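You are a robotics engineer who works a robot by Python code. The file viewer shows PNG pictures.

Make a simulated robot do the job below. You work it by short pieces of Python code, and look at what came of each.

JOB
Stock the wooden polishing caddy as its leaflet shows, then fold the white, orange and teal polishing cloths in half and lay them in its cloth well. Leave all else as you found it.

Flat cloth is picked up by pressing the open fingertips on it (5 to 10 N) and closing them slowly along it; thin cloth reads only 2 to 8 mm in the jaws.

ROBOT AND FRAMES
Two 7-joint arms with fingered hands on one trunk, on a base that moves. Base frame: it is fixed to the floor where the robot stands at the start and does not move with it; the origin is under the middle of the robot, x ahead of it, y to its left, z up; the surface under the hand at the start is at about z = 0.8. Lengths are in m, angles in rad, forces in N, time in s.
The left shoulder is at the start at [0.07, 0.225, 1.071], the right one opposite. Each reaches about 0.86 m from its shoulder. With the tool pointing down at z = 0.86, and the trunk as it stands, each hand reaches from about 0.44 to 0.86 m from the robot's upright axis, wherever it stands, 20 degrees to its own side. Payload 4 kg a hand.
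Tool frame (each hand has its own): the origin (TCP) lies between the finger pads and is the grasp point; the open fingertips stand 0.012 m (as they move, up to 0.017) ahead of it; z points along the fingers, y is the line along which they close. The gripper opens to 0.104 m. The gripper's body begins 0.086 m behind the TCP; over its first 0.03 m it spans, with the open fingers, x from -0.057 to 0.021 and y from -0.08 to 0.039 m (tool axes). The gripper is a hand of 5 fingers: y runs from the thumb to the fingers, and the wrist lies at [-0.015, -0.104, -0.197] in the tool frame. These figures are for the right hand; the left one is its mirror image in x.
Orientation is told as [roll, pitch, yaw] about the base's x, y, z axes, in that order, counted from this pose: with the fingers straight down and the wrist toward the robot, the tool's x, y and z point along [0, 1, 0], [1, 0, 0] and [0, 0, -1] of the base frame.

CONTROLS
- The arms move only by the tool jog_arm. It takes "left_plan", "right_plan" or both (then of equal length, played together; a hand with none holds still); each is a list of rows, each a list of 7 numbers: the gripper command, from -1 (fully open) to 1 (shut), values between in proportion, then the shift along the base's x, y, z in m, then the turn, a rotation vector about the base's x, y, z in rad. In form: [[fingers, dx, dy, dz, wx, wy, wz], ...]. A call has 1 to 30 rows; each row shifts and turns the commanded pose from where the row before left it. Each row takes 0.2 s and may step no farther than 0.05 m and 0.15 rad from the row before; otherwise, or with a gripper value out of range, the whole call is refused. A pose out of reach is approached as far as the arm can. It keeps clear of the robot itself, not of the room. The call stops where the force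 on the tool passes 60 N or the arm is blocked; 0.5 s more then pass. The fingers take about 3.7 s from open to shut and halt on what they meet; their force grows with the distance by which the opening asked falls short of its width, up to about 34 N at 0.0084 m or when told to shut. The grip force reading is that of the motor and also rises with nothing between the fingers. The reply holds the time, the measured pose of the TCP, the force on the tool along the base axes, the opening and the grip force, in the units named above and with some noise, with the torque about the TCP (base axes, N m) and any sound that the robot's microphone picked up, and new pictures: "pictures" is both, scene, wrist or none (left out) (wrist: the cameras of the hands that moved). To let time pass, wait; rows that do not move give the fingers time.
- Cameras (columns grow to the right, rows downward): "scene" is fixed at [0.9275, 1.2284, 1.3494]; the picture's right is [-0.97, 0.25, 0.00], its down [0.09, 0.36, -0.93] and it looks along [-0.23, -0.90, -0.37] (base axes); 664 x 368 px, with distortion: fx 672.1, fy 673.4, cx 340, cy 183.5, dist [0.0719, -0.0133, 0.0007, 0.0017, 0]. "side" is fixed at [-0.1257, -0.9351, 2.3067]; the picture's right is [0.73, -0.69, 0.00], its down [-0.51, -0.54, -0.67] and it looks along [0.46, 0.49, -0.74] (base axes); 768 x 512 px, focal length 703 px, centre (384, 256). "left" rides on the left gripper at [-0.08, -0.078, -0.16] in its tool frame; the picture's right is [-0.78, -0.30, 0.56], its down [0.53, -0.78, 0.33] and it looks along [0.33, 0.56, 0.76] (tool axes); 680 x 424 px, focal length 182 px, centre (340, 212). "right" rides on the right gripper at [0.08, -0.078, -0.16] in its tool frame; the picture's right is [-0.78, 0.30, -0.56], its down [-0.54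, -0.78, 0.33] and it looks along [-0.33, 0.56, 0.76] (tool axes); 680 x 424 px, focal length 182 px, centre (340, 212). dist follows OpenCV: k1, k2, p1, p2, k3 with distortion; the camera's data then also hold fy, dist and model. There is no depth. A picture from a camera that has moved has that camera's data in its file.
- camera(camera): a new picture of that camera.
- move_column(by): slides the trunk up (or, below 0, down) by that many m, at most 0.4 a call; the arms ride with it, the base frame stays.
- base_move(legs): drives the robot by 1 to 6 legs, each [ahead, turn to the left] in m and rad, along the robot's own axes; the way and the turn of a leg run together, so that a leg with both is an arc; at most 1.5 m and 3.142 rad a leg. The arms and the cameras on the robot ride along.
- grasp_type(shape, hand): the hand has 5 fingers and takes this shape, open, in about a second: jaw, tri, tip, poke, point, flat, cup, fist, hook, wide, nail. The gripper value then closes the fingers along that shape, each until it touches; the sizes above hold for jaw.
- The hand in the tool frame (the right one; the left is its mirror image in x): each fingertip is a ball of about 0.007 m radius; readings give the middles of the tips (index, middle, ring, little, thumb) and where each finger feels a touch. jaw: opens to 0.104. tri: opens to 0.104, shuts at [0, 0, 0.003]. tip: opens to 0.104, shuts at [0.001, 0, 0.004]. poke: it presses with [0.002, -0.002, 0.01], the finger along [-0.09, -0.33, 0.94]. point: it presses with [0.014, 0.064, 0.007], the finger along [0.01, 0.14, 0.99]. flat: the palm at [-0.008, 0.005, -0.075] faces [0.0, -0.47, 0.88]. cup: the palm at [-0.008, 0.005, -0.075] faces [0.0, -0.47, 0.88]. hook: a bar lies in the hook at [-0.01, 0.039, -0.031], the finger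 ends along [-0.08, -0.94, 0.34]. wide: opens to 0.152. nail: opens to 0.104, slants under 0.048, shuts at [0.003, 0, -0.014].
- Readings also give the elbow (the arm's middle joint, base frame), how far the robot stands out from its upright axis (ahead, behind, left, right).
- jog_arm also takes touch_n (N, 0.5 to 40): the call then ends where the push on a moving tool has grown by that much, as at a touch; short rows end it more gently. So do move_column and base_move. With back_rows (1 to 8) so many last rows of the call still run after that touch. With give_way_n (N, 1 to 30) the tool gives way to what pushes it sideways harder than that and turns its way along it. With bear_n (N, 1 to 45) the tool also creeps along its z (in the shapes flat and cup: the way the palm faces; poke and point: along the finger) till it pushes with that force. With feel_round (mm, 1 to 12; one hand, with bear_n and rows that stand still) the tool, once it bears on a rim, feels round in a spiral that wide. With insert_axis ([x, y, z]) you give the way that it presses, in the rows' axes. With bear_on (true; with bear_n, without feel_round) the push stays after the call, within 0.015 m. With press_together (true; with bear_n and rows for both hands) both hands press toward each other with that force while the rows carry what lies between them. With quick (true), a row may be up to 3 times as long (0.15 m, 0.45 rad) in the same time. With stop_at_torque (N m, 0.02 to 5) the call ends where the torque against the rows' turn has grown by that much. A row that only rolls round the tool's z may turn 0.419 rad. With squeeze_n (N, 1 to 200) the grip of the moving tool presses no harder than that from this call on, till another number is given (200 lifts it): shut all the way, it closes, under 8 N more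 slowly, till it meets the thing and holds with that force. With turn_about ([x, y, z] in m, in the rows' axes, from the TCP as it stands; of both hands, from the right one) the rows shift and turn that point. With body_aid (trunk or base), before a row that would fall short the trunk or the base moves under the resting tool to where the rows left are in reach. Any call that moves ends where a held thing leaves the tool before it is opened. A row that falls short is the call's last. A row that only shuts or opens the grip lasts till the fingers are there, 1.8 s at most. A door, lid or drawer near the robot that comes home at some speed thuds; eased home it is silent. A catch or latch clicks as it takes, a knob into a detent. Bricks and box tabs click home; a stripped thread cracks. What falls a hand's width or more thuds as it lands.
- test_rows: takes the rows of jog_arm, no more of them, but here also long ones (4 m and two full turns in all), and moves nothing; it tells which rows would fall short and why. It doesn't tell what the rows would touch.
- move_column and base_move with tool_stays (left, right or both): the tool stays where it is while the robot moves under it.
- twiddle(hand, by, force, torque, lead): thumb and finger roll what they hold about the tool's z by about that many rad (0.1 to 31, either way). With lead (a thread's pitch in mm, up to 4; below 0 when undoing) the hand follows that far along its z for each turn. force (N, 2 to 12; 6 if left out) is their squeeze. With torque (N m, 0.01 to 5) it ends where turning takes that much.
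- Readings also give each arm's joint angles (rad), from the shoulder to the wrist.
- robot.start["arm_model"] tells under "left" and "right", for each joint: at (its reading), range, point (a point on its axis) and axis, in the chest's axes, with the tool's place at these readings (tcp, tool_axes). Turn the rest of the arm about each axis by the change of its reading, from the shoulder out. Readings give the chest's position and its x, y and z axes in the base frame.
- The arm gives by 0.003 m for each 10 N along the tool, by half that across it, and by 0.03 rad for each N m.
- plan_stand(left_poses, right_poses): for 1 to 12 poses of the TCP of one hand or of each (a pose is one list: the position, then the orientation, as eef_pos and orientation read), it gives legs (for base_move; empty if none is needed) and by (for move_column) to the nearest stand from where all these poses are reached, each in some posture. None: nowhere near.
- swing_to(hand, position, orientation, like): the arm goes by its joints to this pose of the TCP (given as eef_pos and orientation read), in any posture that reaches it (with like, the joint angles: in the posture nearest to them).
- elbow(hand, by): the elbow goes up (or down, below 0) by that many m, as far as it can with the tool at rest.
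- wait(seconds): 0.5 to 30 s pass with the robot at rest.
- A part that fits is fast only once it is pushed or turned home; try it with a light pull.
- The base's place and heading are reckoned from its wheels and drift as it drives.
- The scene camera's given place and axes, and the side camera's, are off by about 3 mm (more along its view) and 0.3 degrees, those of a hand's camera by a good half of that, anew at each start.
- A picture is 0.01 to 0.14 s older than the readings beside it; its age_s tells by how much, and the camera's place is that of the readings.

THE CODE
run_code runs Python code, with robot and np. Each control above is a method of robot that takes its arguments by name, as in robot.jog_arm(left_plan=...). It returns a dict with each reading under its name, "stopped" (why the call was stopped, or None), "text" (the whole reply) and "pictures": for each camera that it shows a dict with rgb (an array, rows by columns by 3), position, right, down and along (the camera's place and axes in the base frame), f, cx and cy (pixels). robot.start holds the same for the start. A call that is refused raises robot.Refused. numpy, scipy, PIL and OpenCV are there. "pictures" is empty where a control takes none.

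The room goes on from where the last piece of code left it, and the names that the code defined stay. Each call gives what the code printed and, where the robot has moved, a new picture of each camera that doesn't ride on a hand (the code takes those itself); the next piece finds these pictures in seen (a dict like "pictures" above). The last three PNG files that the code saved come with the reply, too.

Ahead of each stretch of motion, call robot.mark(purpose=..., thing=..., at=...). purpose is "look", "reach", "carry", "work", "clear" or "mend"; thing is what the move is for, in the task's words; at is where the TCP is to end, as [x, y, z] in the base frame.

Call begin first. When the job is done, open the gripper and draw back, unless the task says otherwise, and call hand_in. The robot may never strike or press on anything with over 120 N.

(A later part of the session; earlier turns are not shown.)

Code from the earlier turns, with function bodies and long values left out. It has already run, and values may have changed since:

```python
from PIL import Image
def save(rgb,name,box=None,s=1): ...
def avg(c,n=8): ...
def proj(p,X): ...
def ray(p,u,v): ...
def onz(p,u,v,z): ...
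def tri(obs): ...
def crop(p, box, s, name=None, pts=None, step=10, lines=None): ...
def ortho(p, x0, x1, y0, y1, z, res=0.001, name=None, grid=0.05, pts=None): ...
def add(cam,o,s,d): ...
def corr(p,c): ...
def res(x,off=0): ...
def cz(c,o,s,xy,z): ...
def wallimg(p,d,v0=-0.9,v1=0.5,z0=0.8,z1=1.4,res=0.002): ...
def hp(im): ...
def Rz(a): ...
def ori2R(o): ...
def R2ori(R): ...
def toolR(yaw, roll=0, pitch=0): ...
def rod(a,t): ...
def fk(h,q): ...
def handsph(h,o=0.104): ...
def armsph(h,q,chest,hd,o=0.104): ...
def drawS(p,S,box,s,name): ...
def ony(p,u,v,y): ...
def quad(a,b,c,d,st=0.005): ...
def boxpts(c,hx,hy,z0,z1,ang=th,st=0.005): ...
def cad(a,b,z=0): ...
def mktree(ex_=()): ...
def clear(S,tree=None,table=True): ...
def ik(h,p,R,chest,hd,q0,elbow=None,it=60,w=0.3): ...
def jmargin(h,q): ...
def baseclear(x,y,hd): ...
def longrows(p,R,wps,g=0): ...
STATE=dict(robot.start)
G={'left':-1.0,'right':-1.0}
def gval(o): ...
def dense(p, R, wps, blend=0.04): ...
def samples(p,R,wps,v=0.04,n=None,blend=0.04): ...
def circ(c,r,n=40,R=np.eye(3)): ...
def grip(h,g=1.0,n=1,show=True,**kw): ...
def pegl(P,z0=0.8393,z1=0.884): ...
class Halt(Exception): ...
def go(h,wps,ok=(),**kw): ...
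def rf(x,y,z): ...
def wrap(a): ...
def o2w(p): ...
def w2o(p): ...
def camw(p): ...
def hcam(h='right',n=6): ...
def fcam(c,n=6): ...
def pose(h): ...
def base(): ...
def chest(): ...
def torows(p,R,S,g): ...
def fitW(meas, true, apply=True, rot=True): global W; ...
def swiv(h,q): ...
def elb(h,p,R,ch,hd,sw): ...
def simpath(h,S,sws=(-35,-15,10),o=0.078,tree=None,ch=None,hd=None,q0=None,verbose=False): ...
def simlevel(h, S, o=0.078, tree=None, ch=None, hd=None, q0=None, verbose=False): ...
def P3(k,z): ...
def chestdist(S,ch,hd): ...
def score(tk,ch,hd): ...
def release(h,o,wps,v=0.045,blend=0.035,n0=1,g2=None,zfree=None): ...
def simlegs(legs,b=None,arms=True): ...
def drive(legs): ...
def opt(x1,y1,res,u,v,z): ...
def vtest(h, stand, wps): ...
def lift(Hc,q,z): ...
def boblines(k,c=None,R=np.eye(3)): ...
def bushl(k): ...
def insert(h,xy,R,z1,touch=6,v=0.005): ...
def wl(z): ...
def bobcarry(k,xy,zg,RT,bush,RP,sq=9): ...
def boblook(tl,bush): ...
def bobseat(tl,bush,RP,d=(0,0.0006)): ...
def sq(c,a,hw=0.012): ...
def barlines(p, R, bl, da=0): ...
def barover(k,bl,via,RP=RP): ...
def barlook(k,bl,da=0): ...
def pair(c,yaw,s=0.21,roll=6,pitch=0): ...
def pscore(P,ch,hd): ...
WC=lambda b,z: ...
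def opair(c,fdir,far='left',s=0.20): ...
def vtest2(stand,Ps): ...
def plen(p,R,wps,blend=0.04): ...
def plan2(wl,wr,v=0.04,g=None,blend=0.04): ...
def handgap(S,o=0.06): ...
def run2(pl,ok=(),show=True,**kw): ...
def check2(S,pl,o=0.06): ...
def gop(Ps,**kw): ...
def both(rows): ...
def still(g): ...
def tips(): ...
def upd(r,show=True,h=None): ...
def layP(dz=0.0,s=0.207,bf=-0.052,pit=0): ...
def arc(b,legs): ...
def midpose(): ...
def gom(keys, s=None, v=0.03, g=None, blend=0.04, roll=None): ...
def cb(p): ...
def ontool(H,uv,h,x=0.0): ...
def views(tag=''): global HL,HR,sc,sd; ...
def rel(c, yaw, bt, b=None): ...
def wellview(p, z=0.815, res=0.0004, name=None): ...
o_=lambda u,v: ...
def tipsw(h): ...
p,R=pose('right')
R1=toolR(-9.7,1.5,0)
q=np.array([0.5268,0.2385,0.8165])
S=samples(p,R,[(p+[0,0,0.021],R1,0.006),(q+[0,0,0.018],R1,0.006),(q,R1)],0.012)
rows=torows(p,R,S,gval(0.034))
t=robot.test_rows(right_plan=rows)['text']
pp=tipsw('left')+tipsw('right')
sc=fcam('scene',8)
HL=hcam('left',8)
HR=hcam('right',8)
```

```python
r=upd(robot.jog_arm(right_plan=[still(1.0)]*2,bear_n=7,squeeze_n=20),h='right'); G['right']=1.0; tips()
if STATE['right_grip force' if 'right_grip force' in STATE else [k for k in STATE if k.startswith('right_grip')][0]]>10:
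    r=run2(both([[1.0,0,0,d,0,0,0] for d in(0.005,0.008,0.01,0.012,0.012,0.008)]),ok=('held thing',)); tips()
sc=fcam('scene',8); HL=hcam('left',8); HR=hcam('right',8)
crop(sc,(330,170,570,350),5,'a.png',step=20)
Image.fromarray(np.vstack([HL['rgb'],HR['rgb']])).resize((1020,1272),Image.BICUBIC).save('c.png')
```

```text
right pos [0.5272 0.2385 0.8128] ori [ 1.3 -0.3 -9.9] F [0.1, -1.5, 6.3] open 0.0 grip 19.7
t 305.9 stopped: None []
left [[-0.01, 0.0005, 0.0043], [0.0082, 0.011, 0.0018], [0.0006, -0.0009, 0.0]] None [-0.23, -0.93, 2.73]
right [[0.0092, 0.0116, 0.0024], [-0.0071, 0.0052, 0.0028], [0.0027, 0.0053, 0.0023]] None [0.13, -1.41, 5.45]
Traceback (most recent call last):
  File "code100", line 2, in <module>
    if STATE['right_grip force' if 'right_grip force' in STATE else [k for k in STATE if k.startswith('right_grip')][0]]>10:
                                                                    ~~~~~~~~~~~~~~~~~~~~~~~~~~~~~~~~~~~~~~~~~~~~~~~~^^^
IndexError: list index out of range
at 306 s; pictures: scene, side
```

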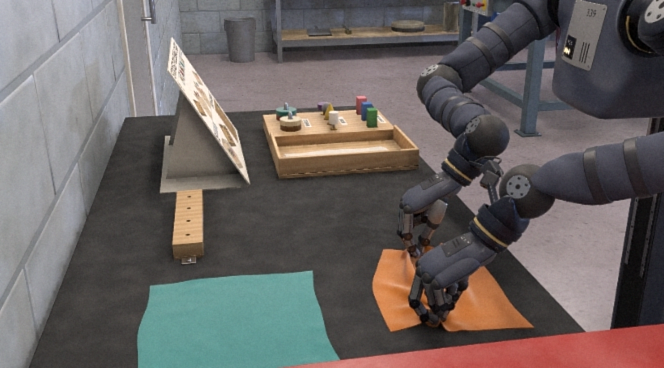

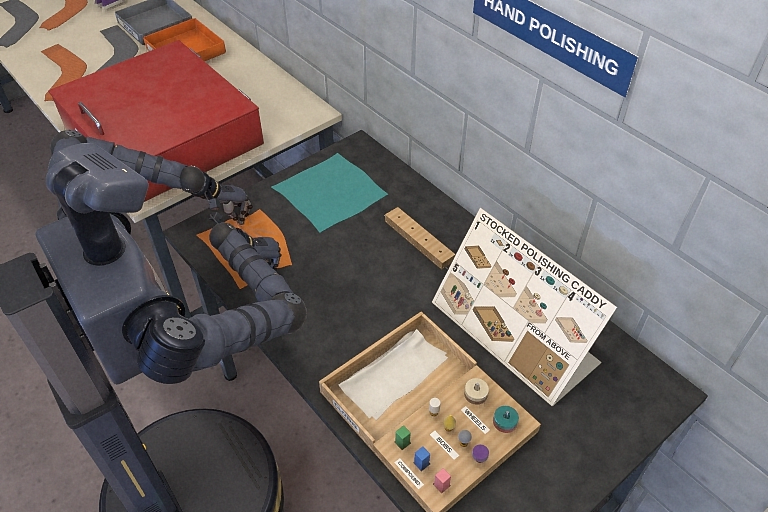

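```python
r=run2(both([[1.0,0,0,d,0,0,0] for d in(0.005,0.008,0.01,0.012,0.012,0.008)]),ok=('held thing',)); tips()
sc=fcam('scene',8); HL=hcam('left',8); HR=hcam('right',8)
crop(sc,(330,170,570,350),5,'a.png',step=20)
Image.fromarray(np.vstack([HL['rgb'],HR['rgb']])).resize((1020,1272),Image.BICUBIC).save('c.png')
```

```text
left pos [0.5775 0.4415 0.8663] ori [-1.7  0.5 -9.4] F [-0.8, 1.0, -1.3] open 0.0 grip 20.1
right pos [0.5269 0.2396 0.8645] ori [ 1.4 -0.1 -9.8] F [-0.3, 0.3, -0.3] open 0.0 grip 2.5
t 307.6 stopped: None []
left [[-0.0102, 0.0001, 0.0028], [0.0082, 0.011, 0.0018], [0.0006, -0.0009, 0.0]] None None
right [[0.0092, 0.0098, 0.0025], [-0.01, 0.0021, 0.0018], [0.0017, 0.0031, -0.0001]] None None
at 308 s; pictures: scene, side, a.png, c.png
```

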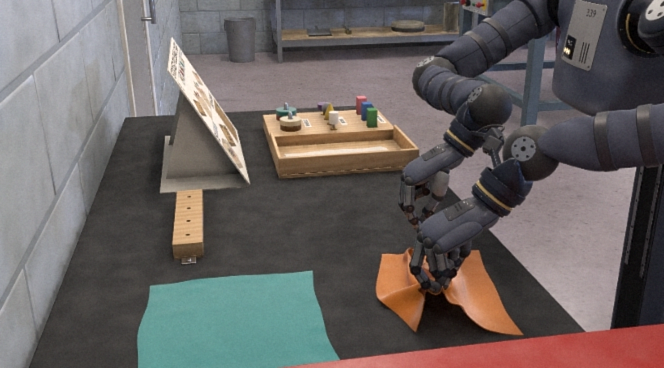

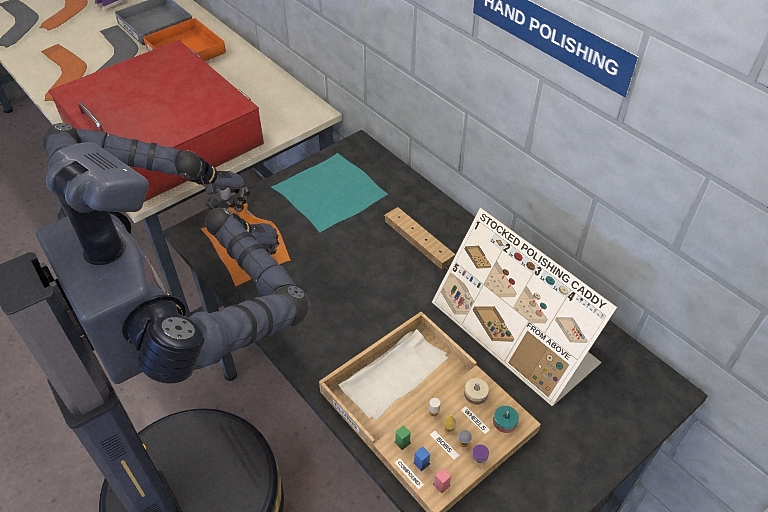

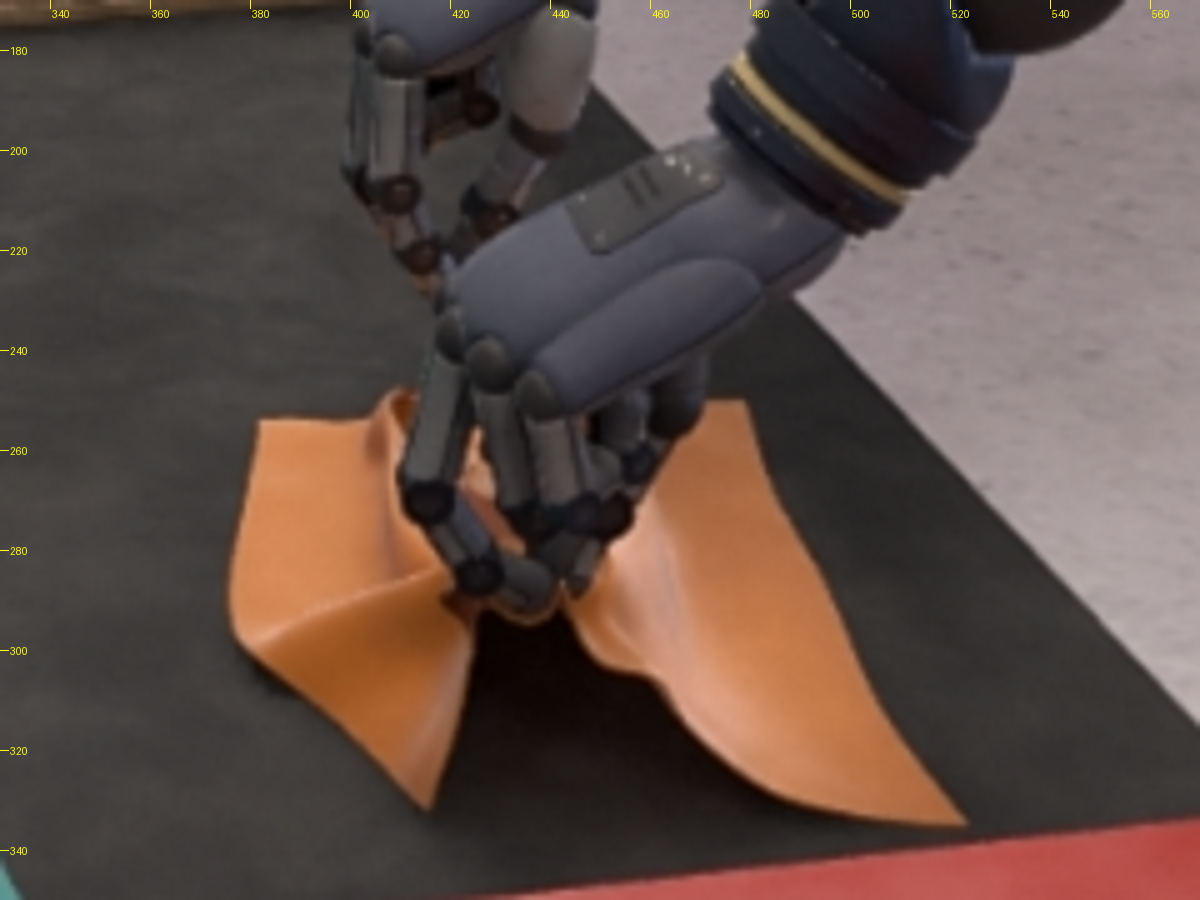

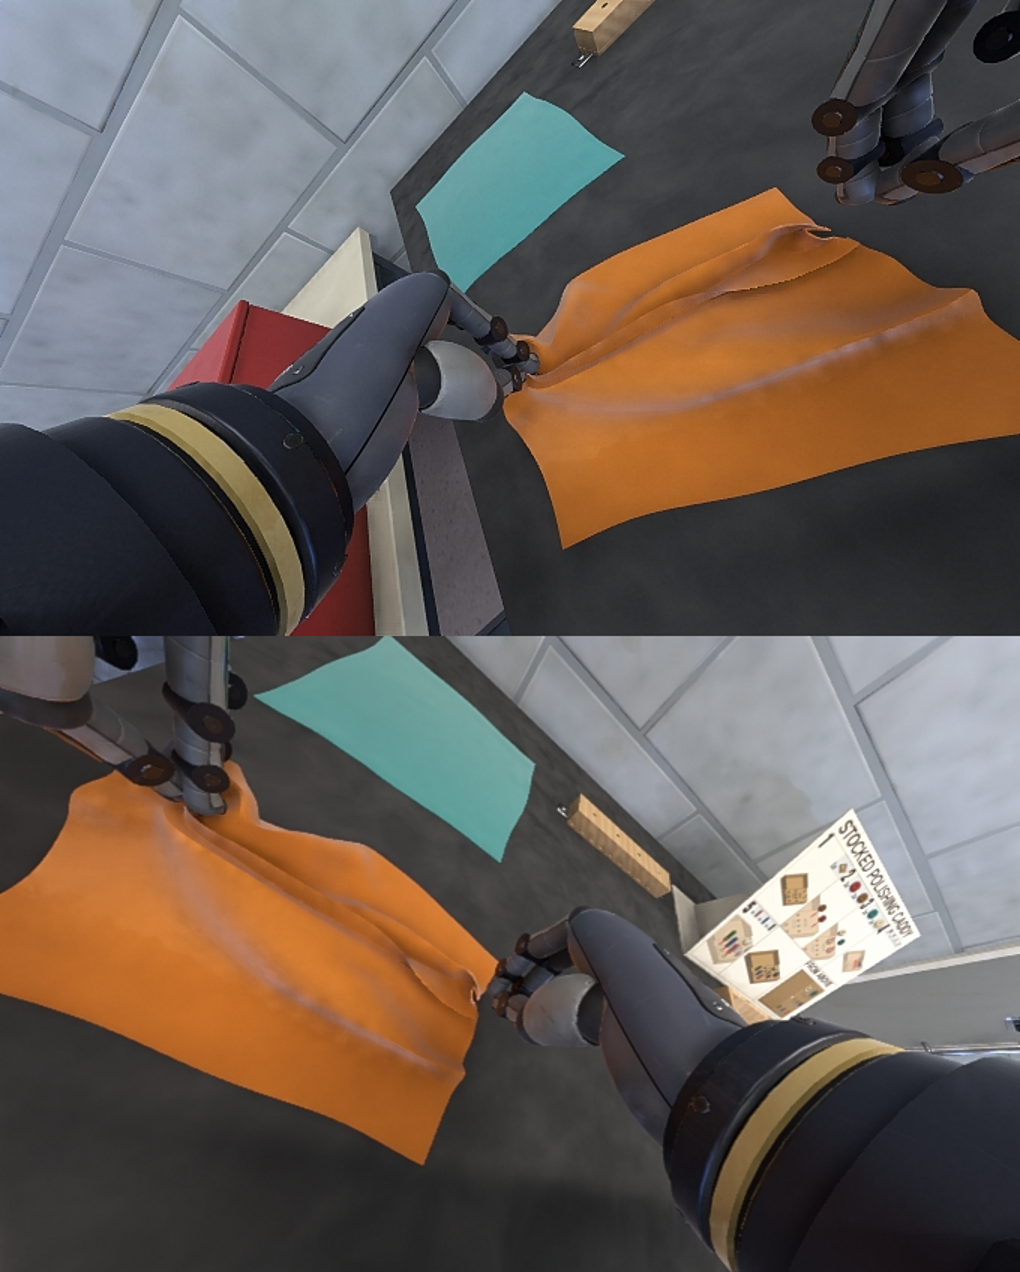

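```python
R_l=toolR(-9,-1.5,-1); R_r=toolR(-9,1.5,-1)
pL,RL=pose('left'); pR,RR=pose('right')
# left: set down, drawing the near half taut; right: only opens and waits above
SL=samples(pL,RL,[(np.array([0.592,0.4395,0.824]),RL)],0.015); n=len(SL)
SL2=samples(SL[-1][0],RL,[(np.array([0.588,0.441,0.85]),RL,0.012),(np.array([0.52,0.449,0.862]),R_l)],0.025)
rowsL=torows(pL,RL,SL,1.0)+[still(gval(0.03))]+torows(SL[-1][0],RL,SL2,gval(0.048))
N=len(rowsL)
SR=samples(pR,RR,[(np.array([0.485,0.241,0.862]),R_r)],n=len(SL2))
rowsR=[still(gval(0.048))]*(n+1)+torows(pR,RR,SR,gval(0.048))
pl={'left_plan':rowsL,'right_plan':rowsR}
print([l for l in robot.test_rows(**pl)['text'].split('\n') if 'fingertips' not in l],handgap({'left':SL2,'right':SR},0.048))
robot.mark(purpose='mend',thing='orange polishing cloth',at=[float(a) for a in w2o([0.50,0.345,0.815])])
r=run2(pl,ok=('held thing',)); tips()
def cview(x0=0.36,x1=0.74,y0=0.17,y1=0.53):
    global sc,HL,HR
    sc=fcam('scene',8); HL=hcam('left',8); HR=hcam('right',8)
    crop(sc,(330,170,570,350),5,'a.png',step=20)
    pp=tipsw('left')+tipsw('right')
    Image.fromarray(np.hstack([np.array(ortho(p,x0,x1,y0,y1,0.802,0.0005,pts=pp)) for p in(HL,HR)])).save('b.png')
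    Image.fromarray(np.vstack([HL['rgb'],HR['rgb']])).resize((1020,1272),Image.BICUBIC).save('c.png')
cview()
```

```text
['every row is in reach'] 0.011642183567571733
left pos [0.52   0.4493 0.8622] ori [-1.7 -1.  -8.9] F [1.1, -0.5, 1.1] open 0.0476 grip 0.1
right pos [0.4852 0.2409 0.8617] ori [ 1.4 -1.  -9.1] F [0.6, 1.3, 0.3] open 0.0478 grip 0.1
t 311.3 stopped: None []
left [[-0.0087, 0.0316, 0.0043], [0.0084, 0.0307, 0.0041], [0.0014, -0.0313, 0.0027]] None None
right [[0.0091, 0.0302, 0.0041], [-0.0094, 0.0319, 0.0044], [0.0001, -0.0327, 0.0033]] None None
at 311 s; pictures: scene, side, a.png, b.png, c.png
```

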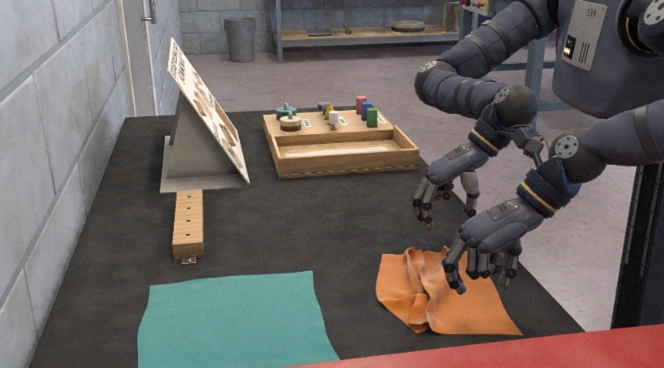

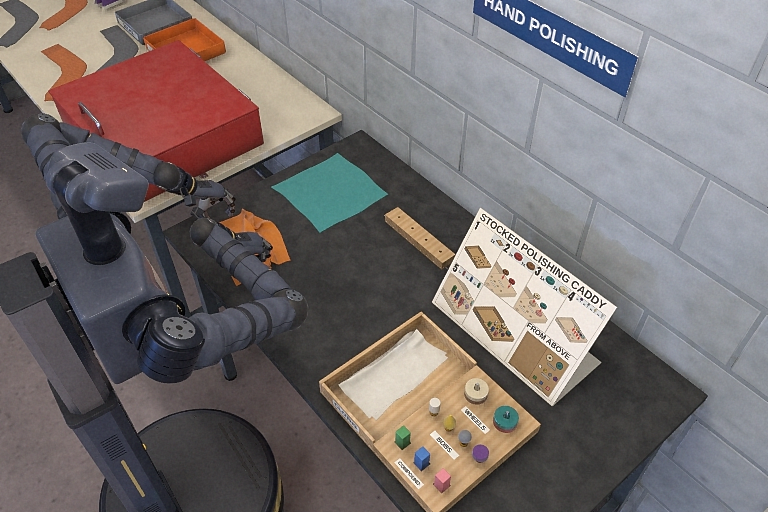

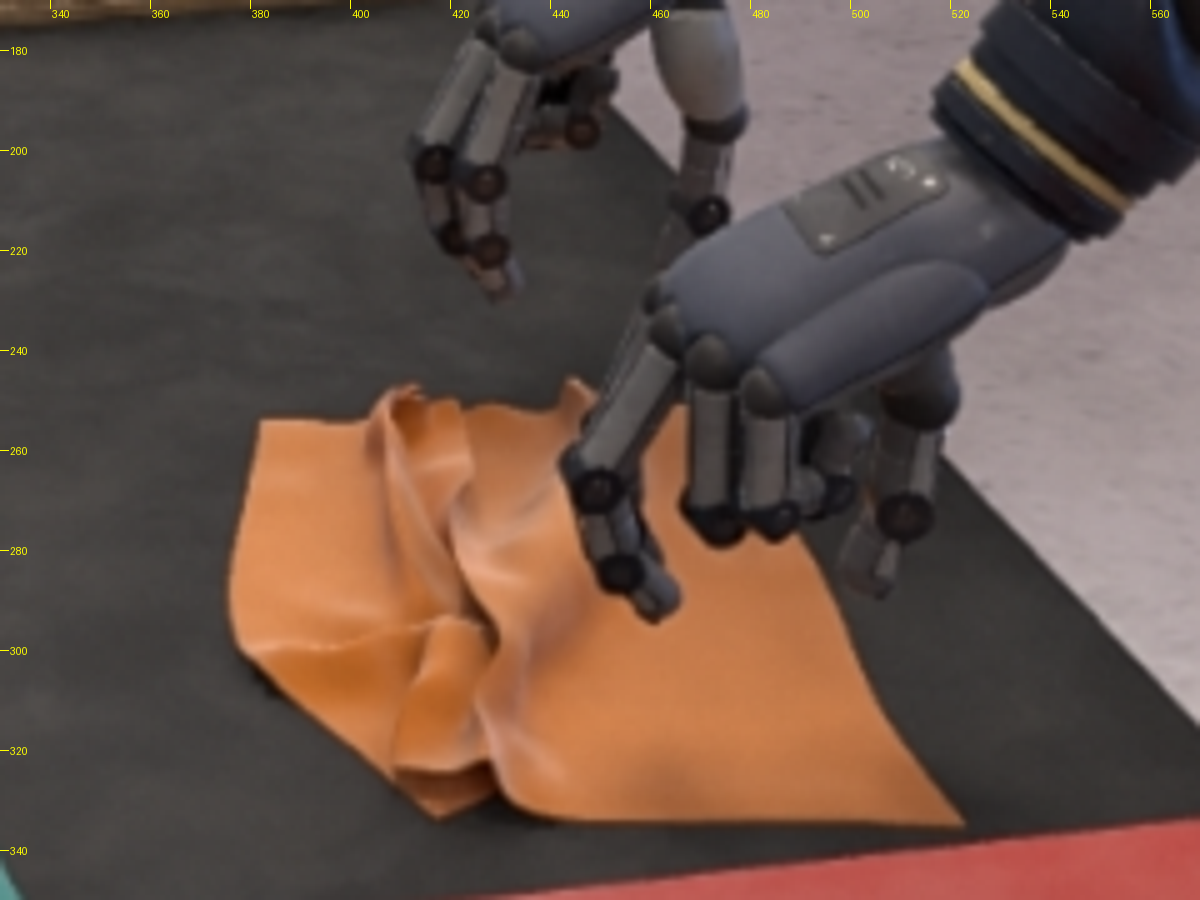

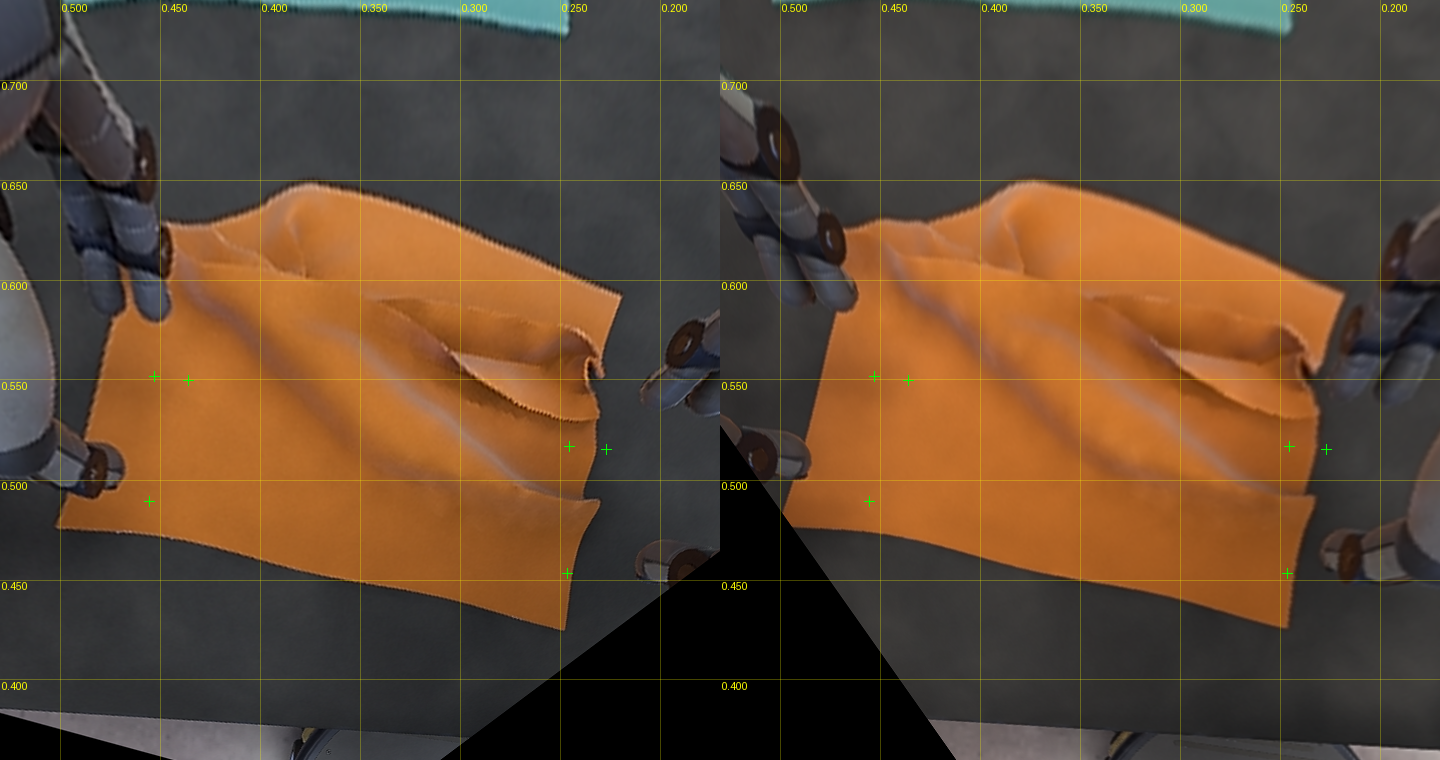

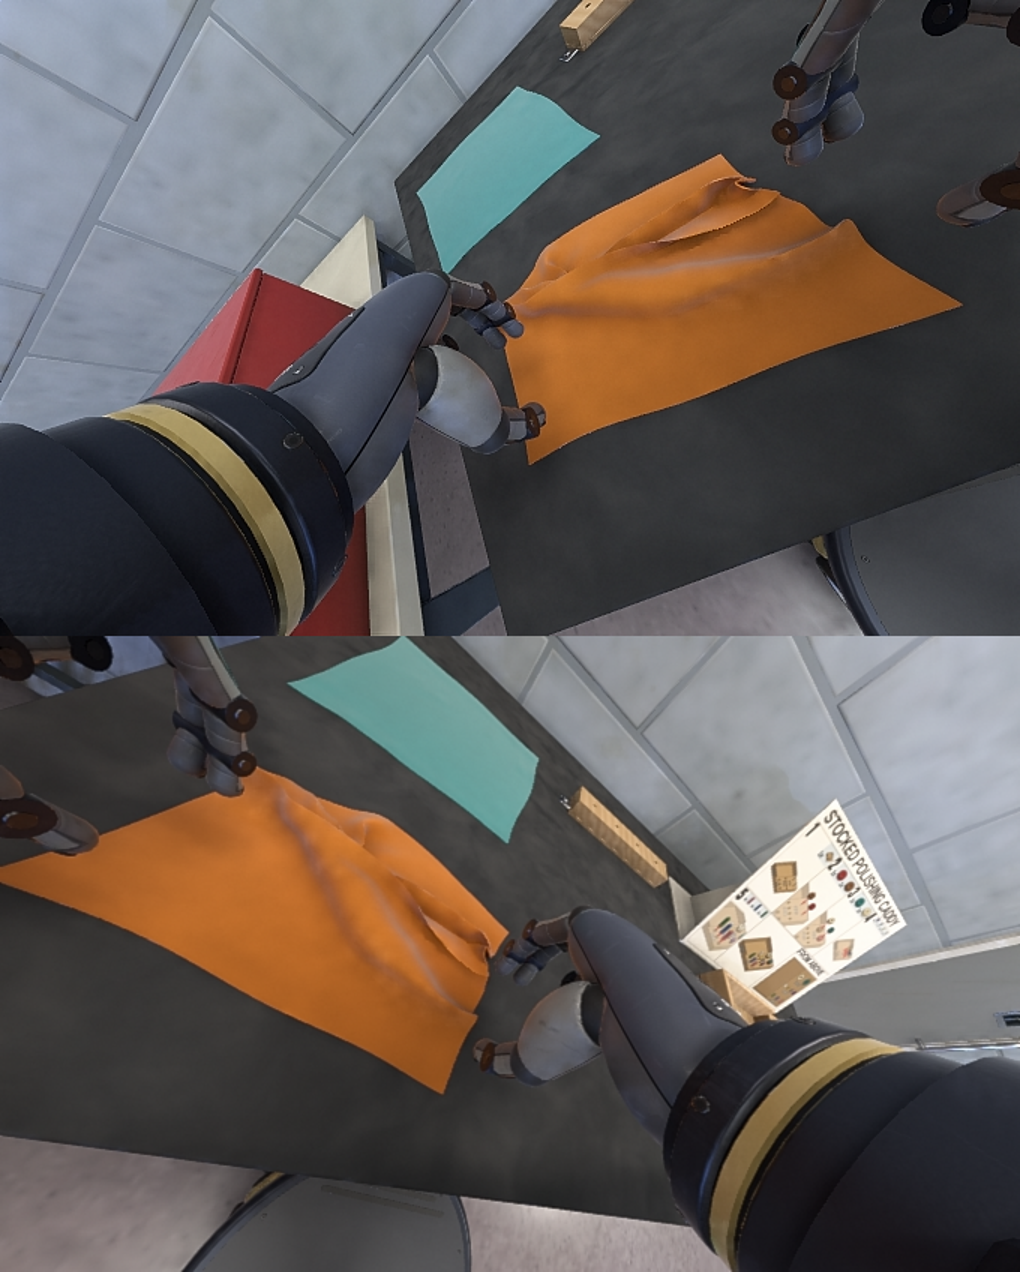

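```python
R_l=toolR(-11,-1.5,-1.2); R_r=toolR(-11,1.5,-1.2)
qL=np.array([0.517,0.470,0.8158]); qR=np.array([0.486,0.2605,0.8158])
S,pl=plan2([(qL+[0,0,0.018],R_l),(qL,R_l)],[(qR+[0,0,0.018],R_r),(qR,R_r)],v=0.018,blend=0.012)
if check2(S,pl,o=0.048):
    r=run2(pl)
    r=run2(both([still(gval(0.048))]*5+[still(1.0)]*3),bear_n=9,squeeze_n=20,ok=('held thing',)); tips()
    cview()
```

```text
5 rows ['every row is in reach'] gap 0.012
sw -20 hand 0.114 (sph 12,row 4) arm 0.149 (sph 26,row 4) jm 0.02 (j3,row 0) err 0.1416 D 0.32..0.35
sw -20 hand 0.028 (sph 12,row 4) arm 0.171 (sph 27,row 4) jm 0.17 (j2,row 4) err 0.0000 D 0.46..0.49
left pos [0.5171 0.4695 0.816 ] ori [ -1.2  -1.  -10.8] F [0.9, 0.5, -0.1] open 0.0476 grip 0.0
right pos [0.4861 0.2607 0.8161] ori [  1.8  -1.4 -10.9] F [0.3, 1.1, -0.3] open 0.0478 grip 0.1
t 312.7 stopped: None []
left pos [0.5161 0.4677 0.8123] ori [ -1.3  -1.3 -10.9] F [-2.6, 1.4, 10.3] open 0.0 grip 20.3
right pos [0.4842 0.2621 0.8103] ori [  1.8  -1.3 -10.7] F [-1.7, 1.8, 8.8] open 0.0006 grip 20.8
t 317.0 stopped: None []
left [[-0.0105, -0.0031, 0.0019], [0.0099, -0.0034, 0.0012], [0.0003, -0.0108, 0.0001]] None [-1.17, 0.44, 8.37]
right [[0.0082, -0.0048, 0.0009], [-0.0095, -0.0016, -0.0011], [-0.0015, -0.0089, 0.0004]] None [-0.48, 0.85, 7.74]
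at 317 s; pictures: scene, side, a.png, b.png, c.png
```

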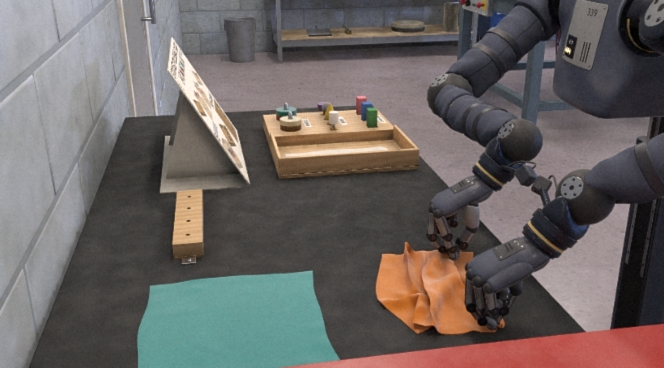

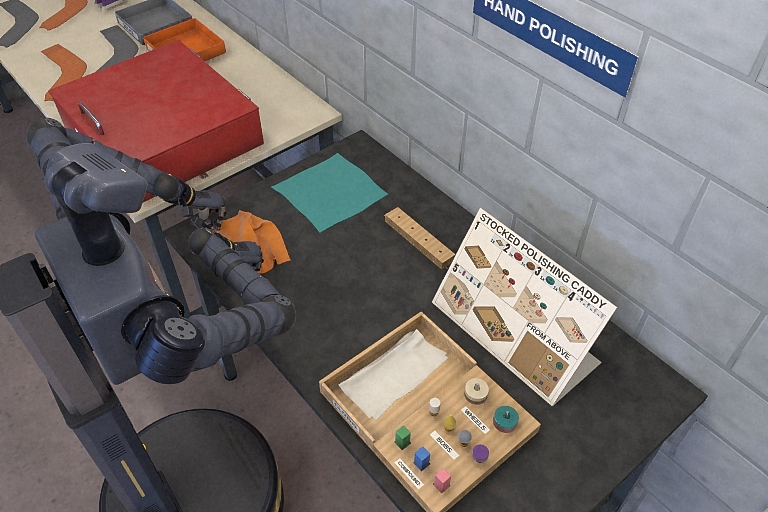

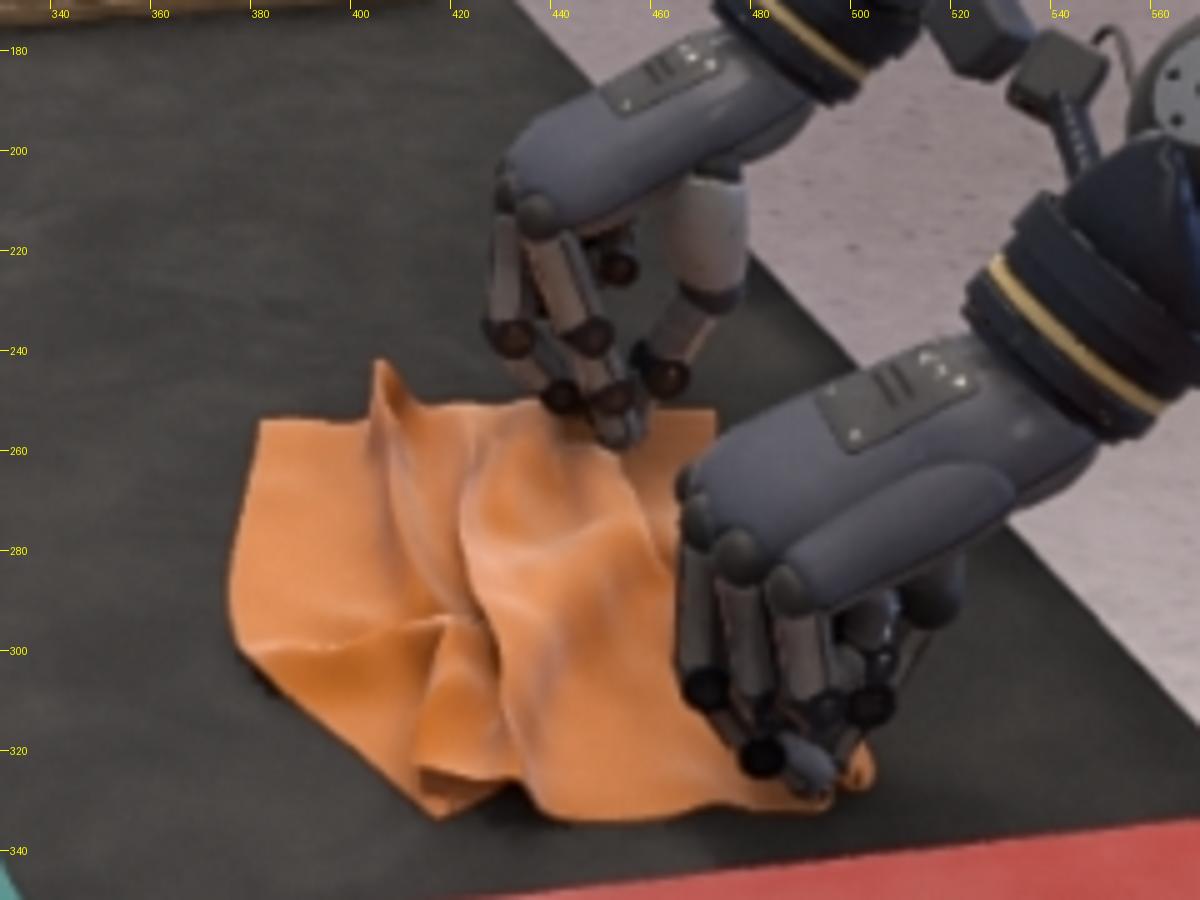

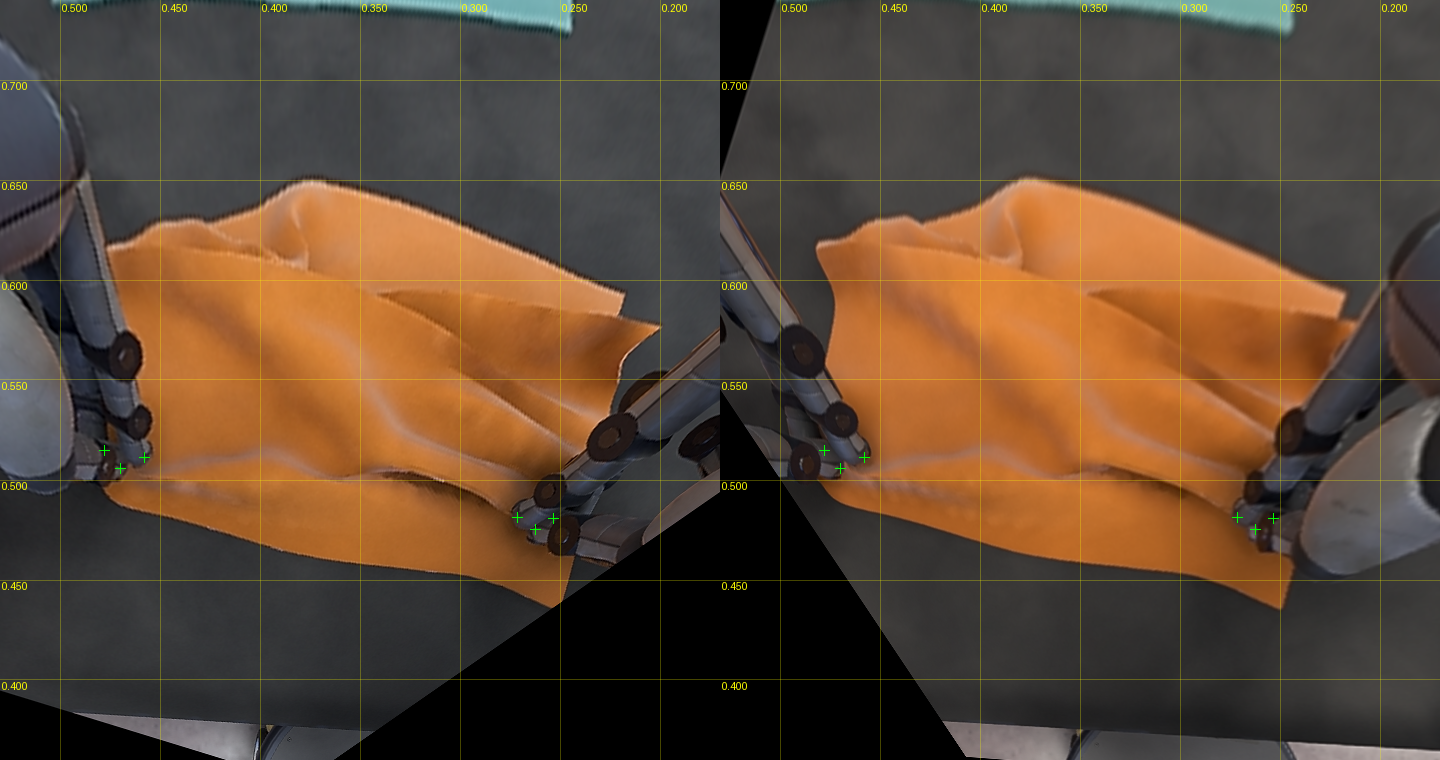

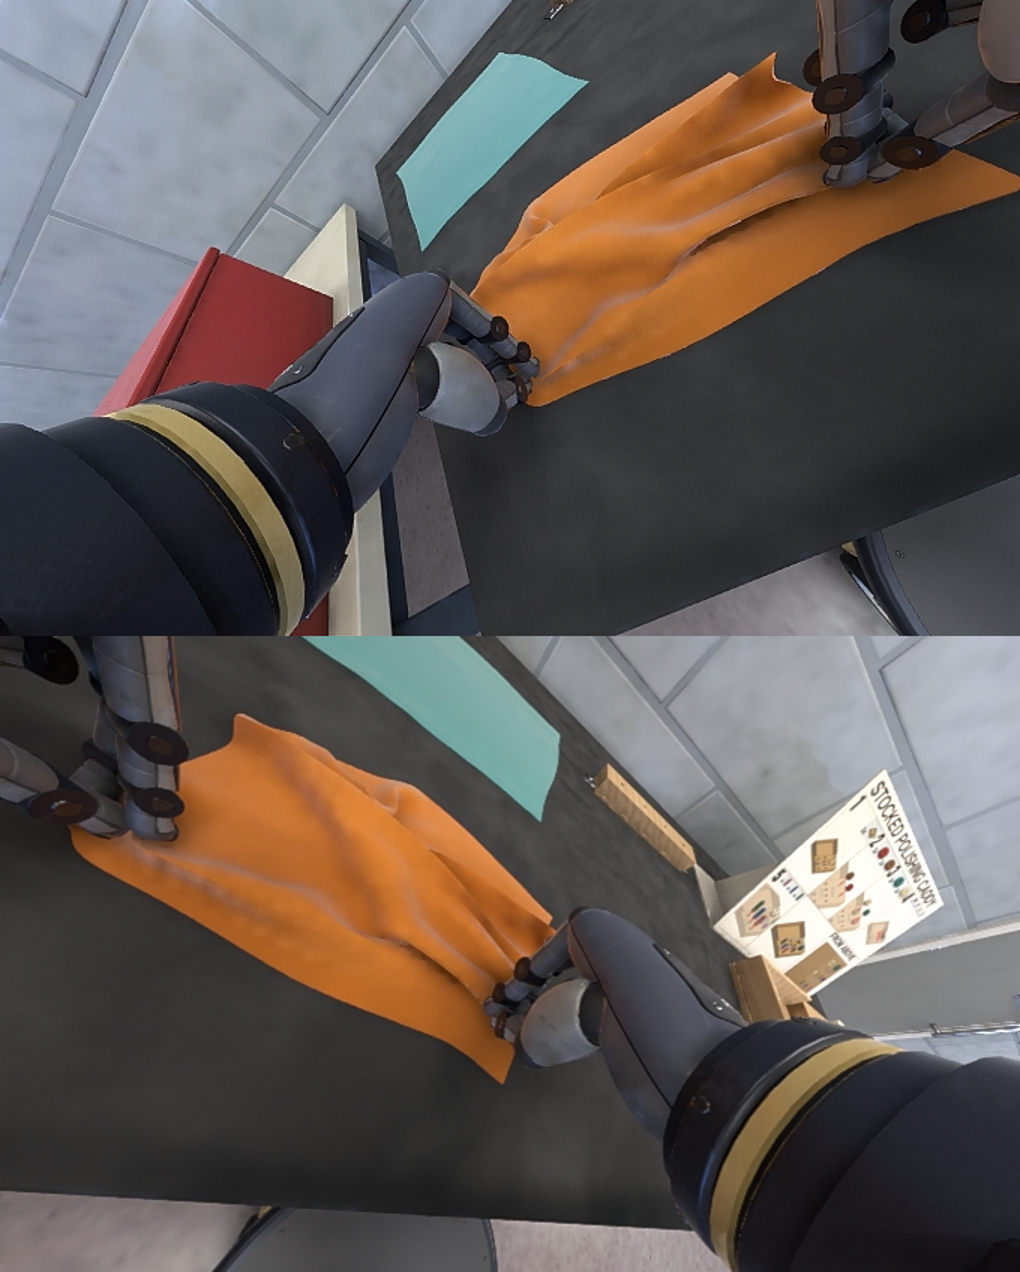

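```python
r=run2(both([[1.0,dx,0,d,0,0,0] for dx,d in((0,0.005),(0,0.008),(0.002,0.01),(0.005,0.012),(0.006,0.012),(0.004,0.008))]),ok=('held thing',)); tips()
cview()
```

```text
left pos [0.5232 0.4701 0.8395] ori [ -1.3  -1.1 -10.9] F [0.4, 0.8, -0.3] open 0.0 grip 20.2
right pos [0.4922 0.2617 0.8382] ori [  1.5  -1.2 -10.8] F [0.5, 0.6, -0.4] open 0.0 grip 17.7
t 318.2 stopped: stopped in row 4 (right hand): the held thing left the tool; the commanded pose is now the measured one []
left [[-0.009, -0.0026, 0.0016], [0.0086, -0.004, 0.0021], [0.001, -0.0041, -0.0002]] None None
right [[0.0069, -0.0031, 0.0015], [-0.0093, -0.0013, 0.0001], [-0.0015, -0.0073, 0.0001]] None None
at 318 s; pictures: scene, side, a.png, b.png, c.png
```

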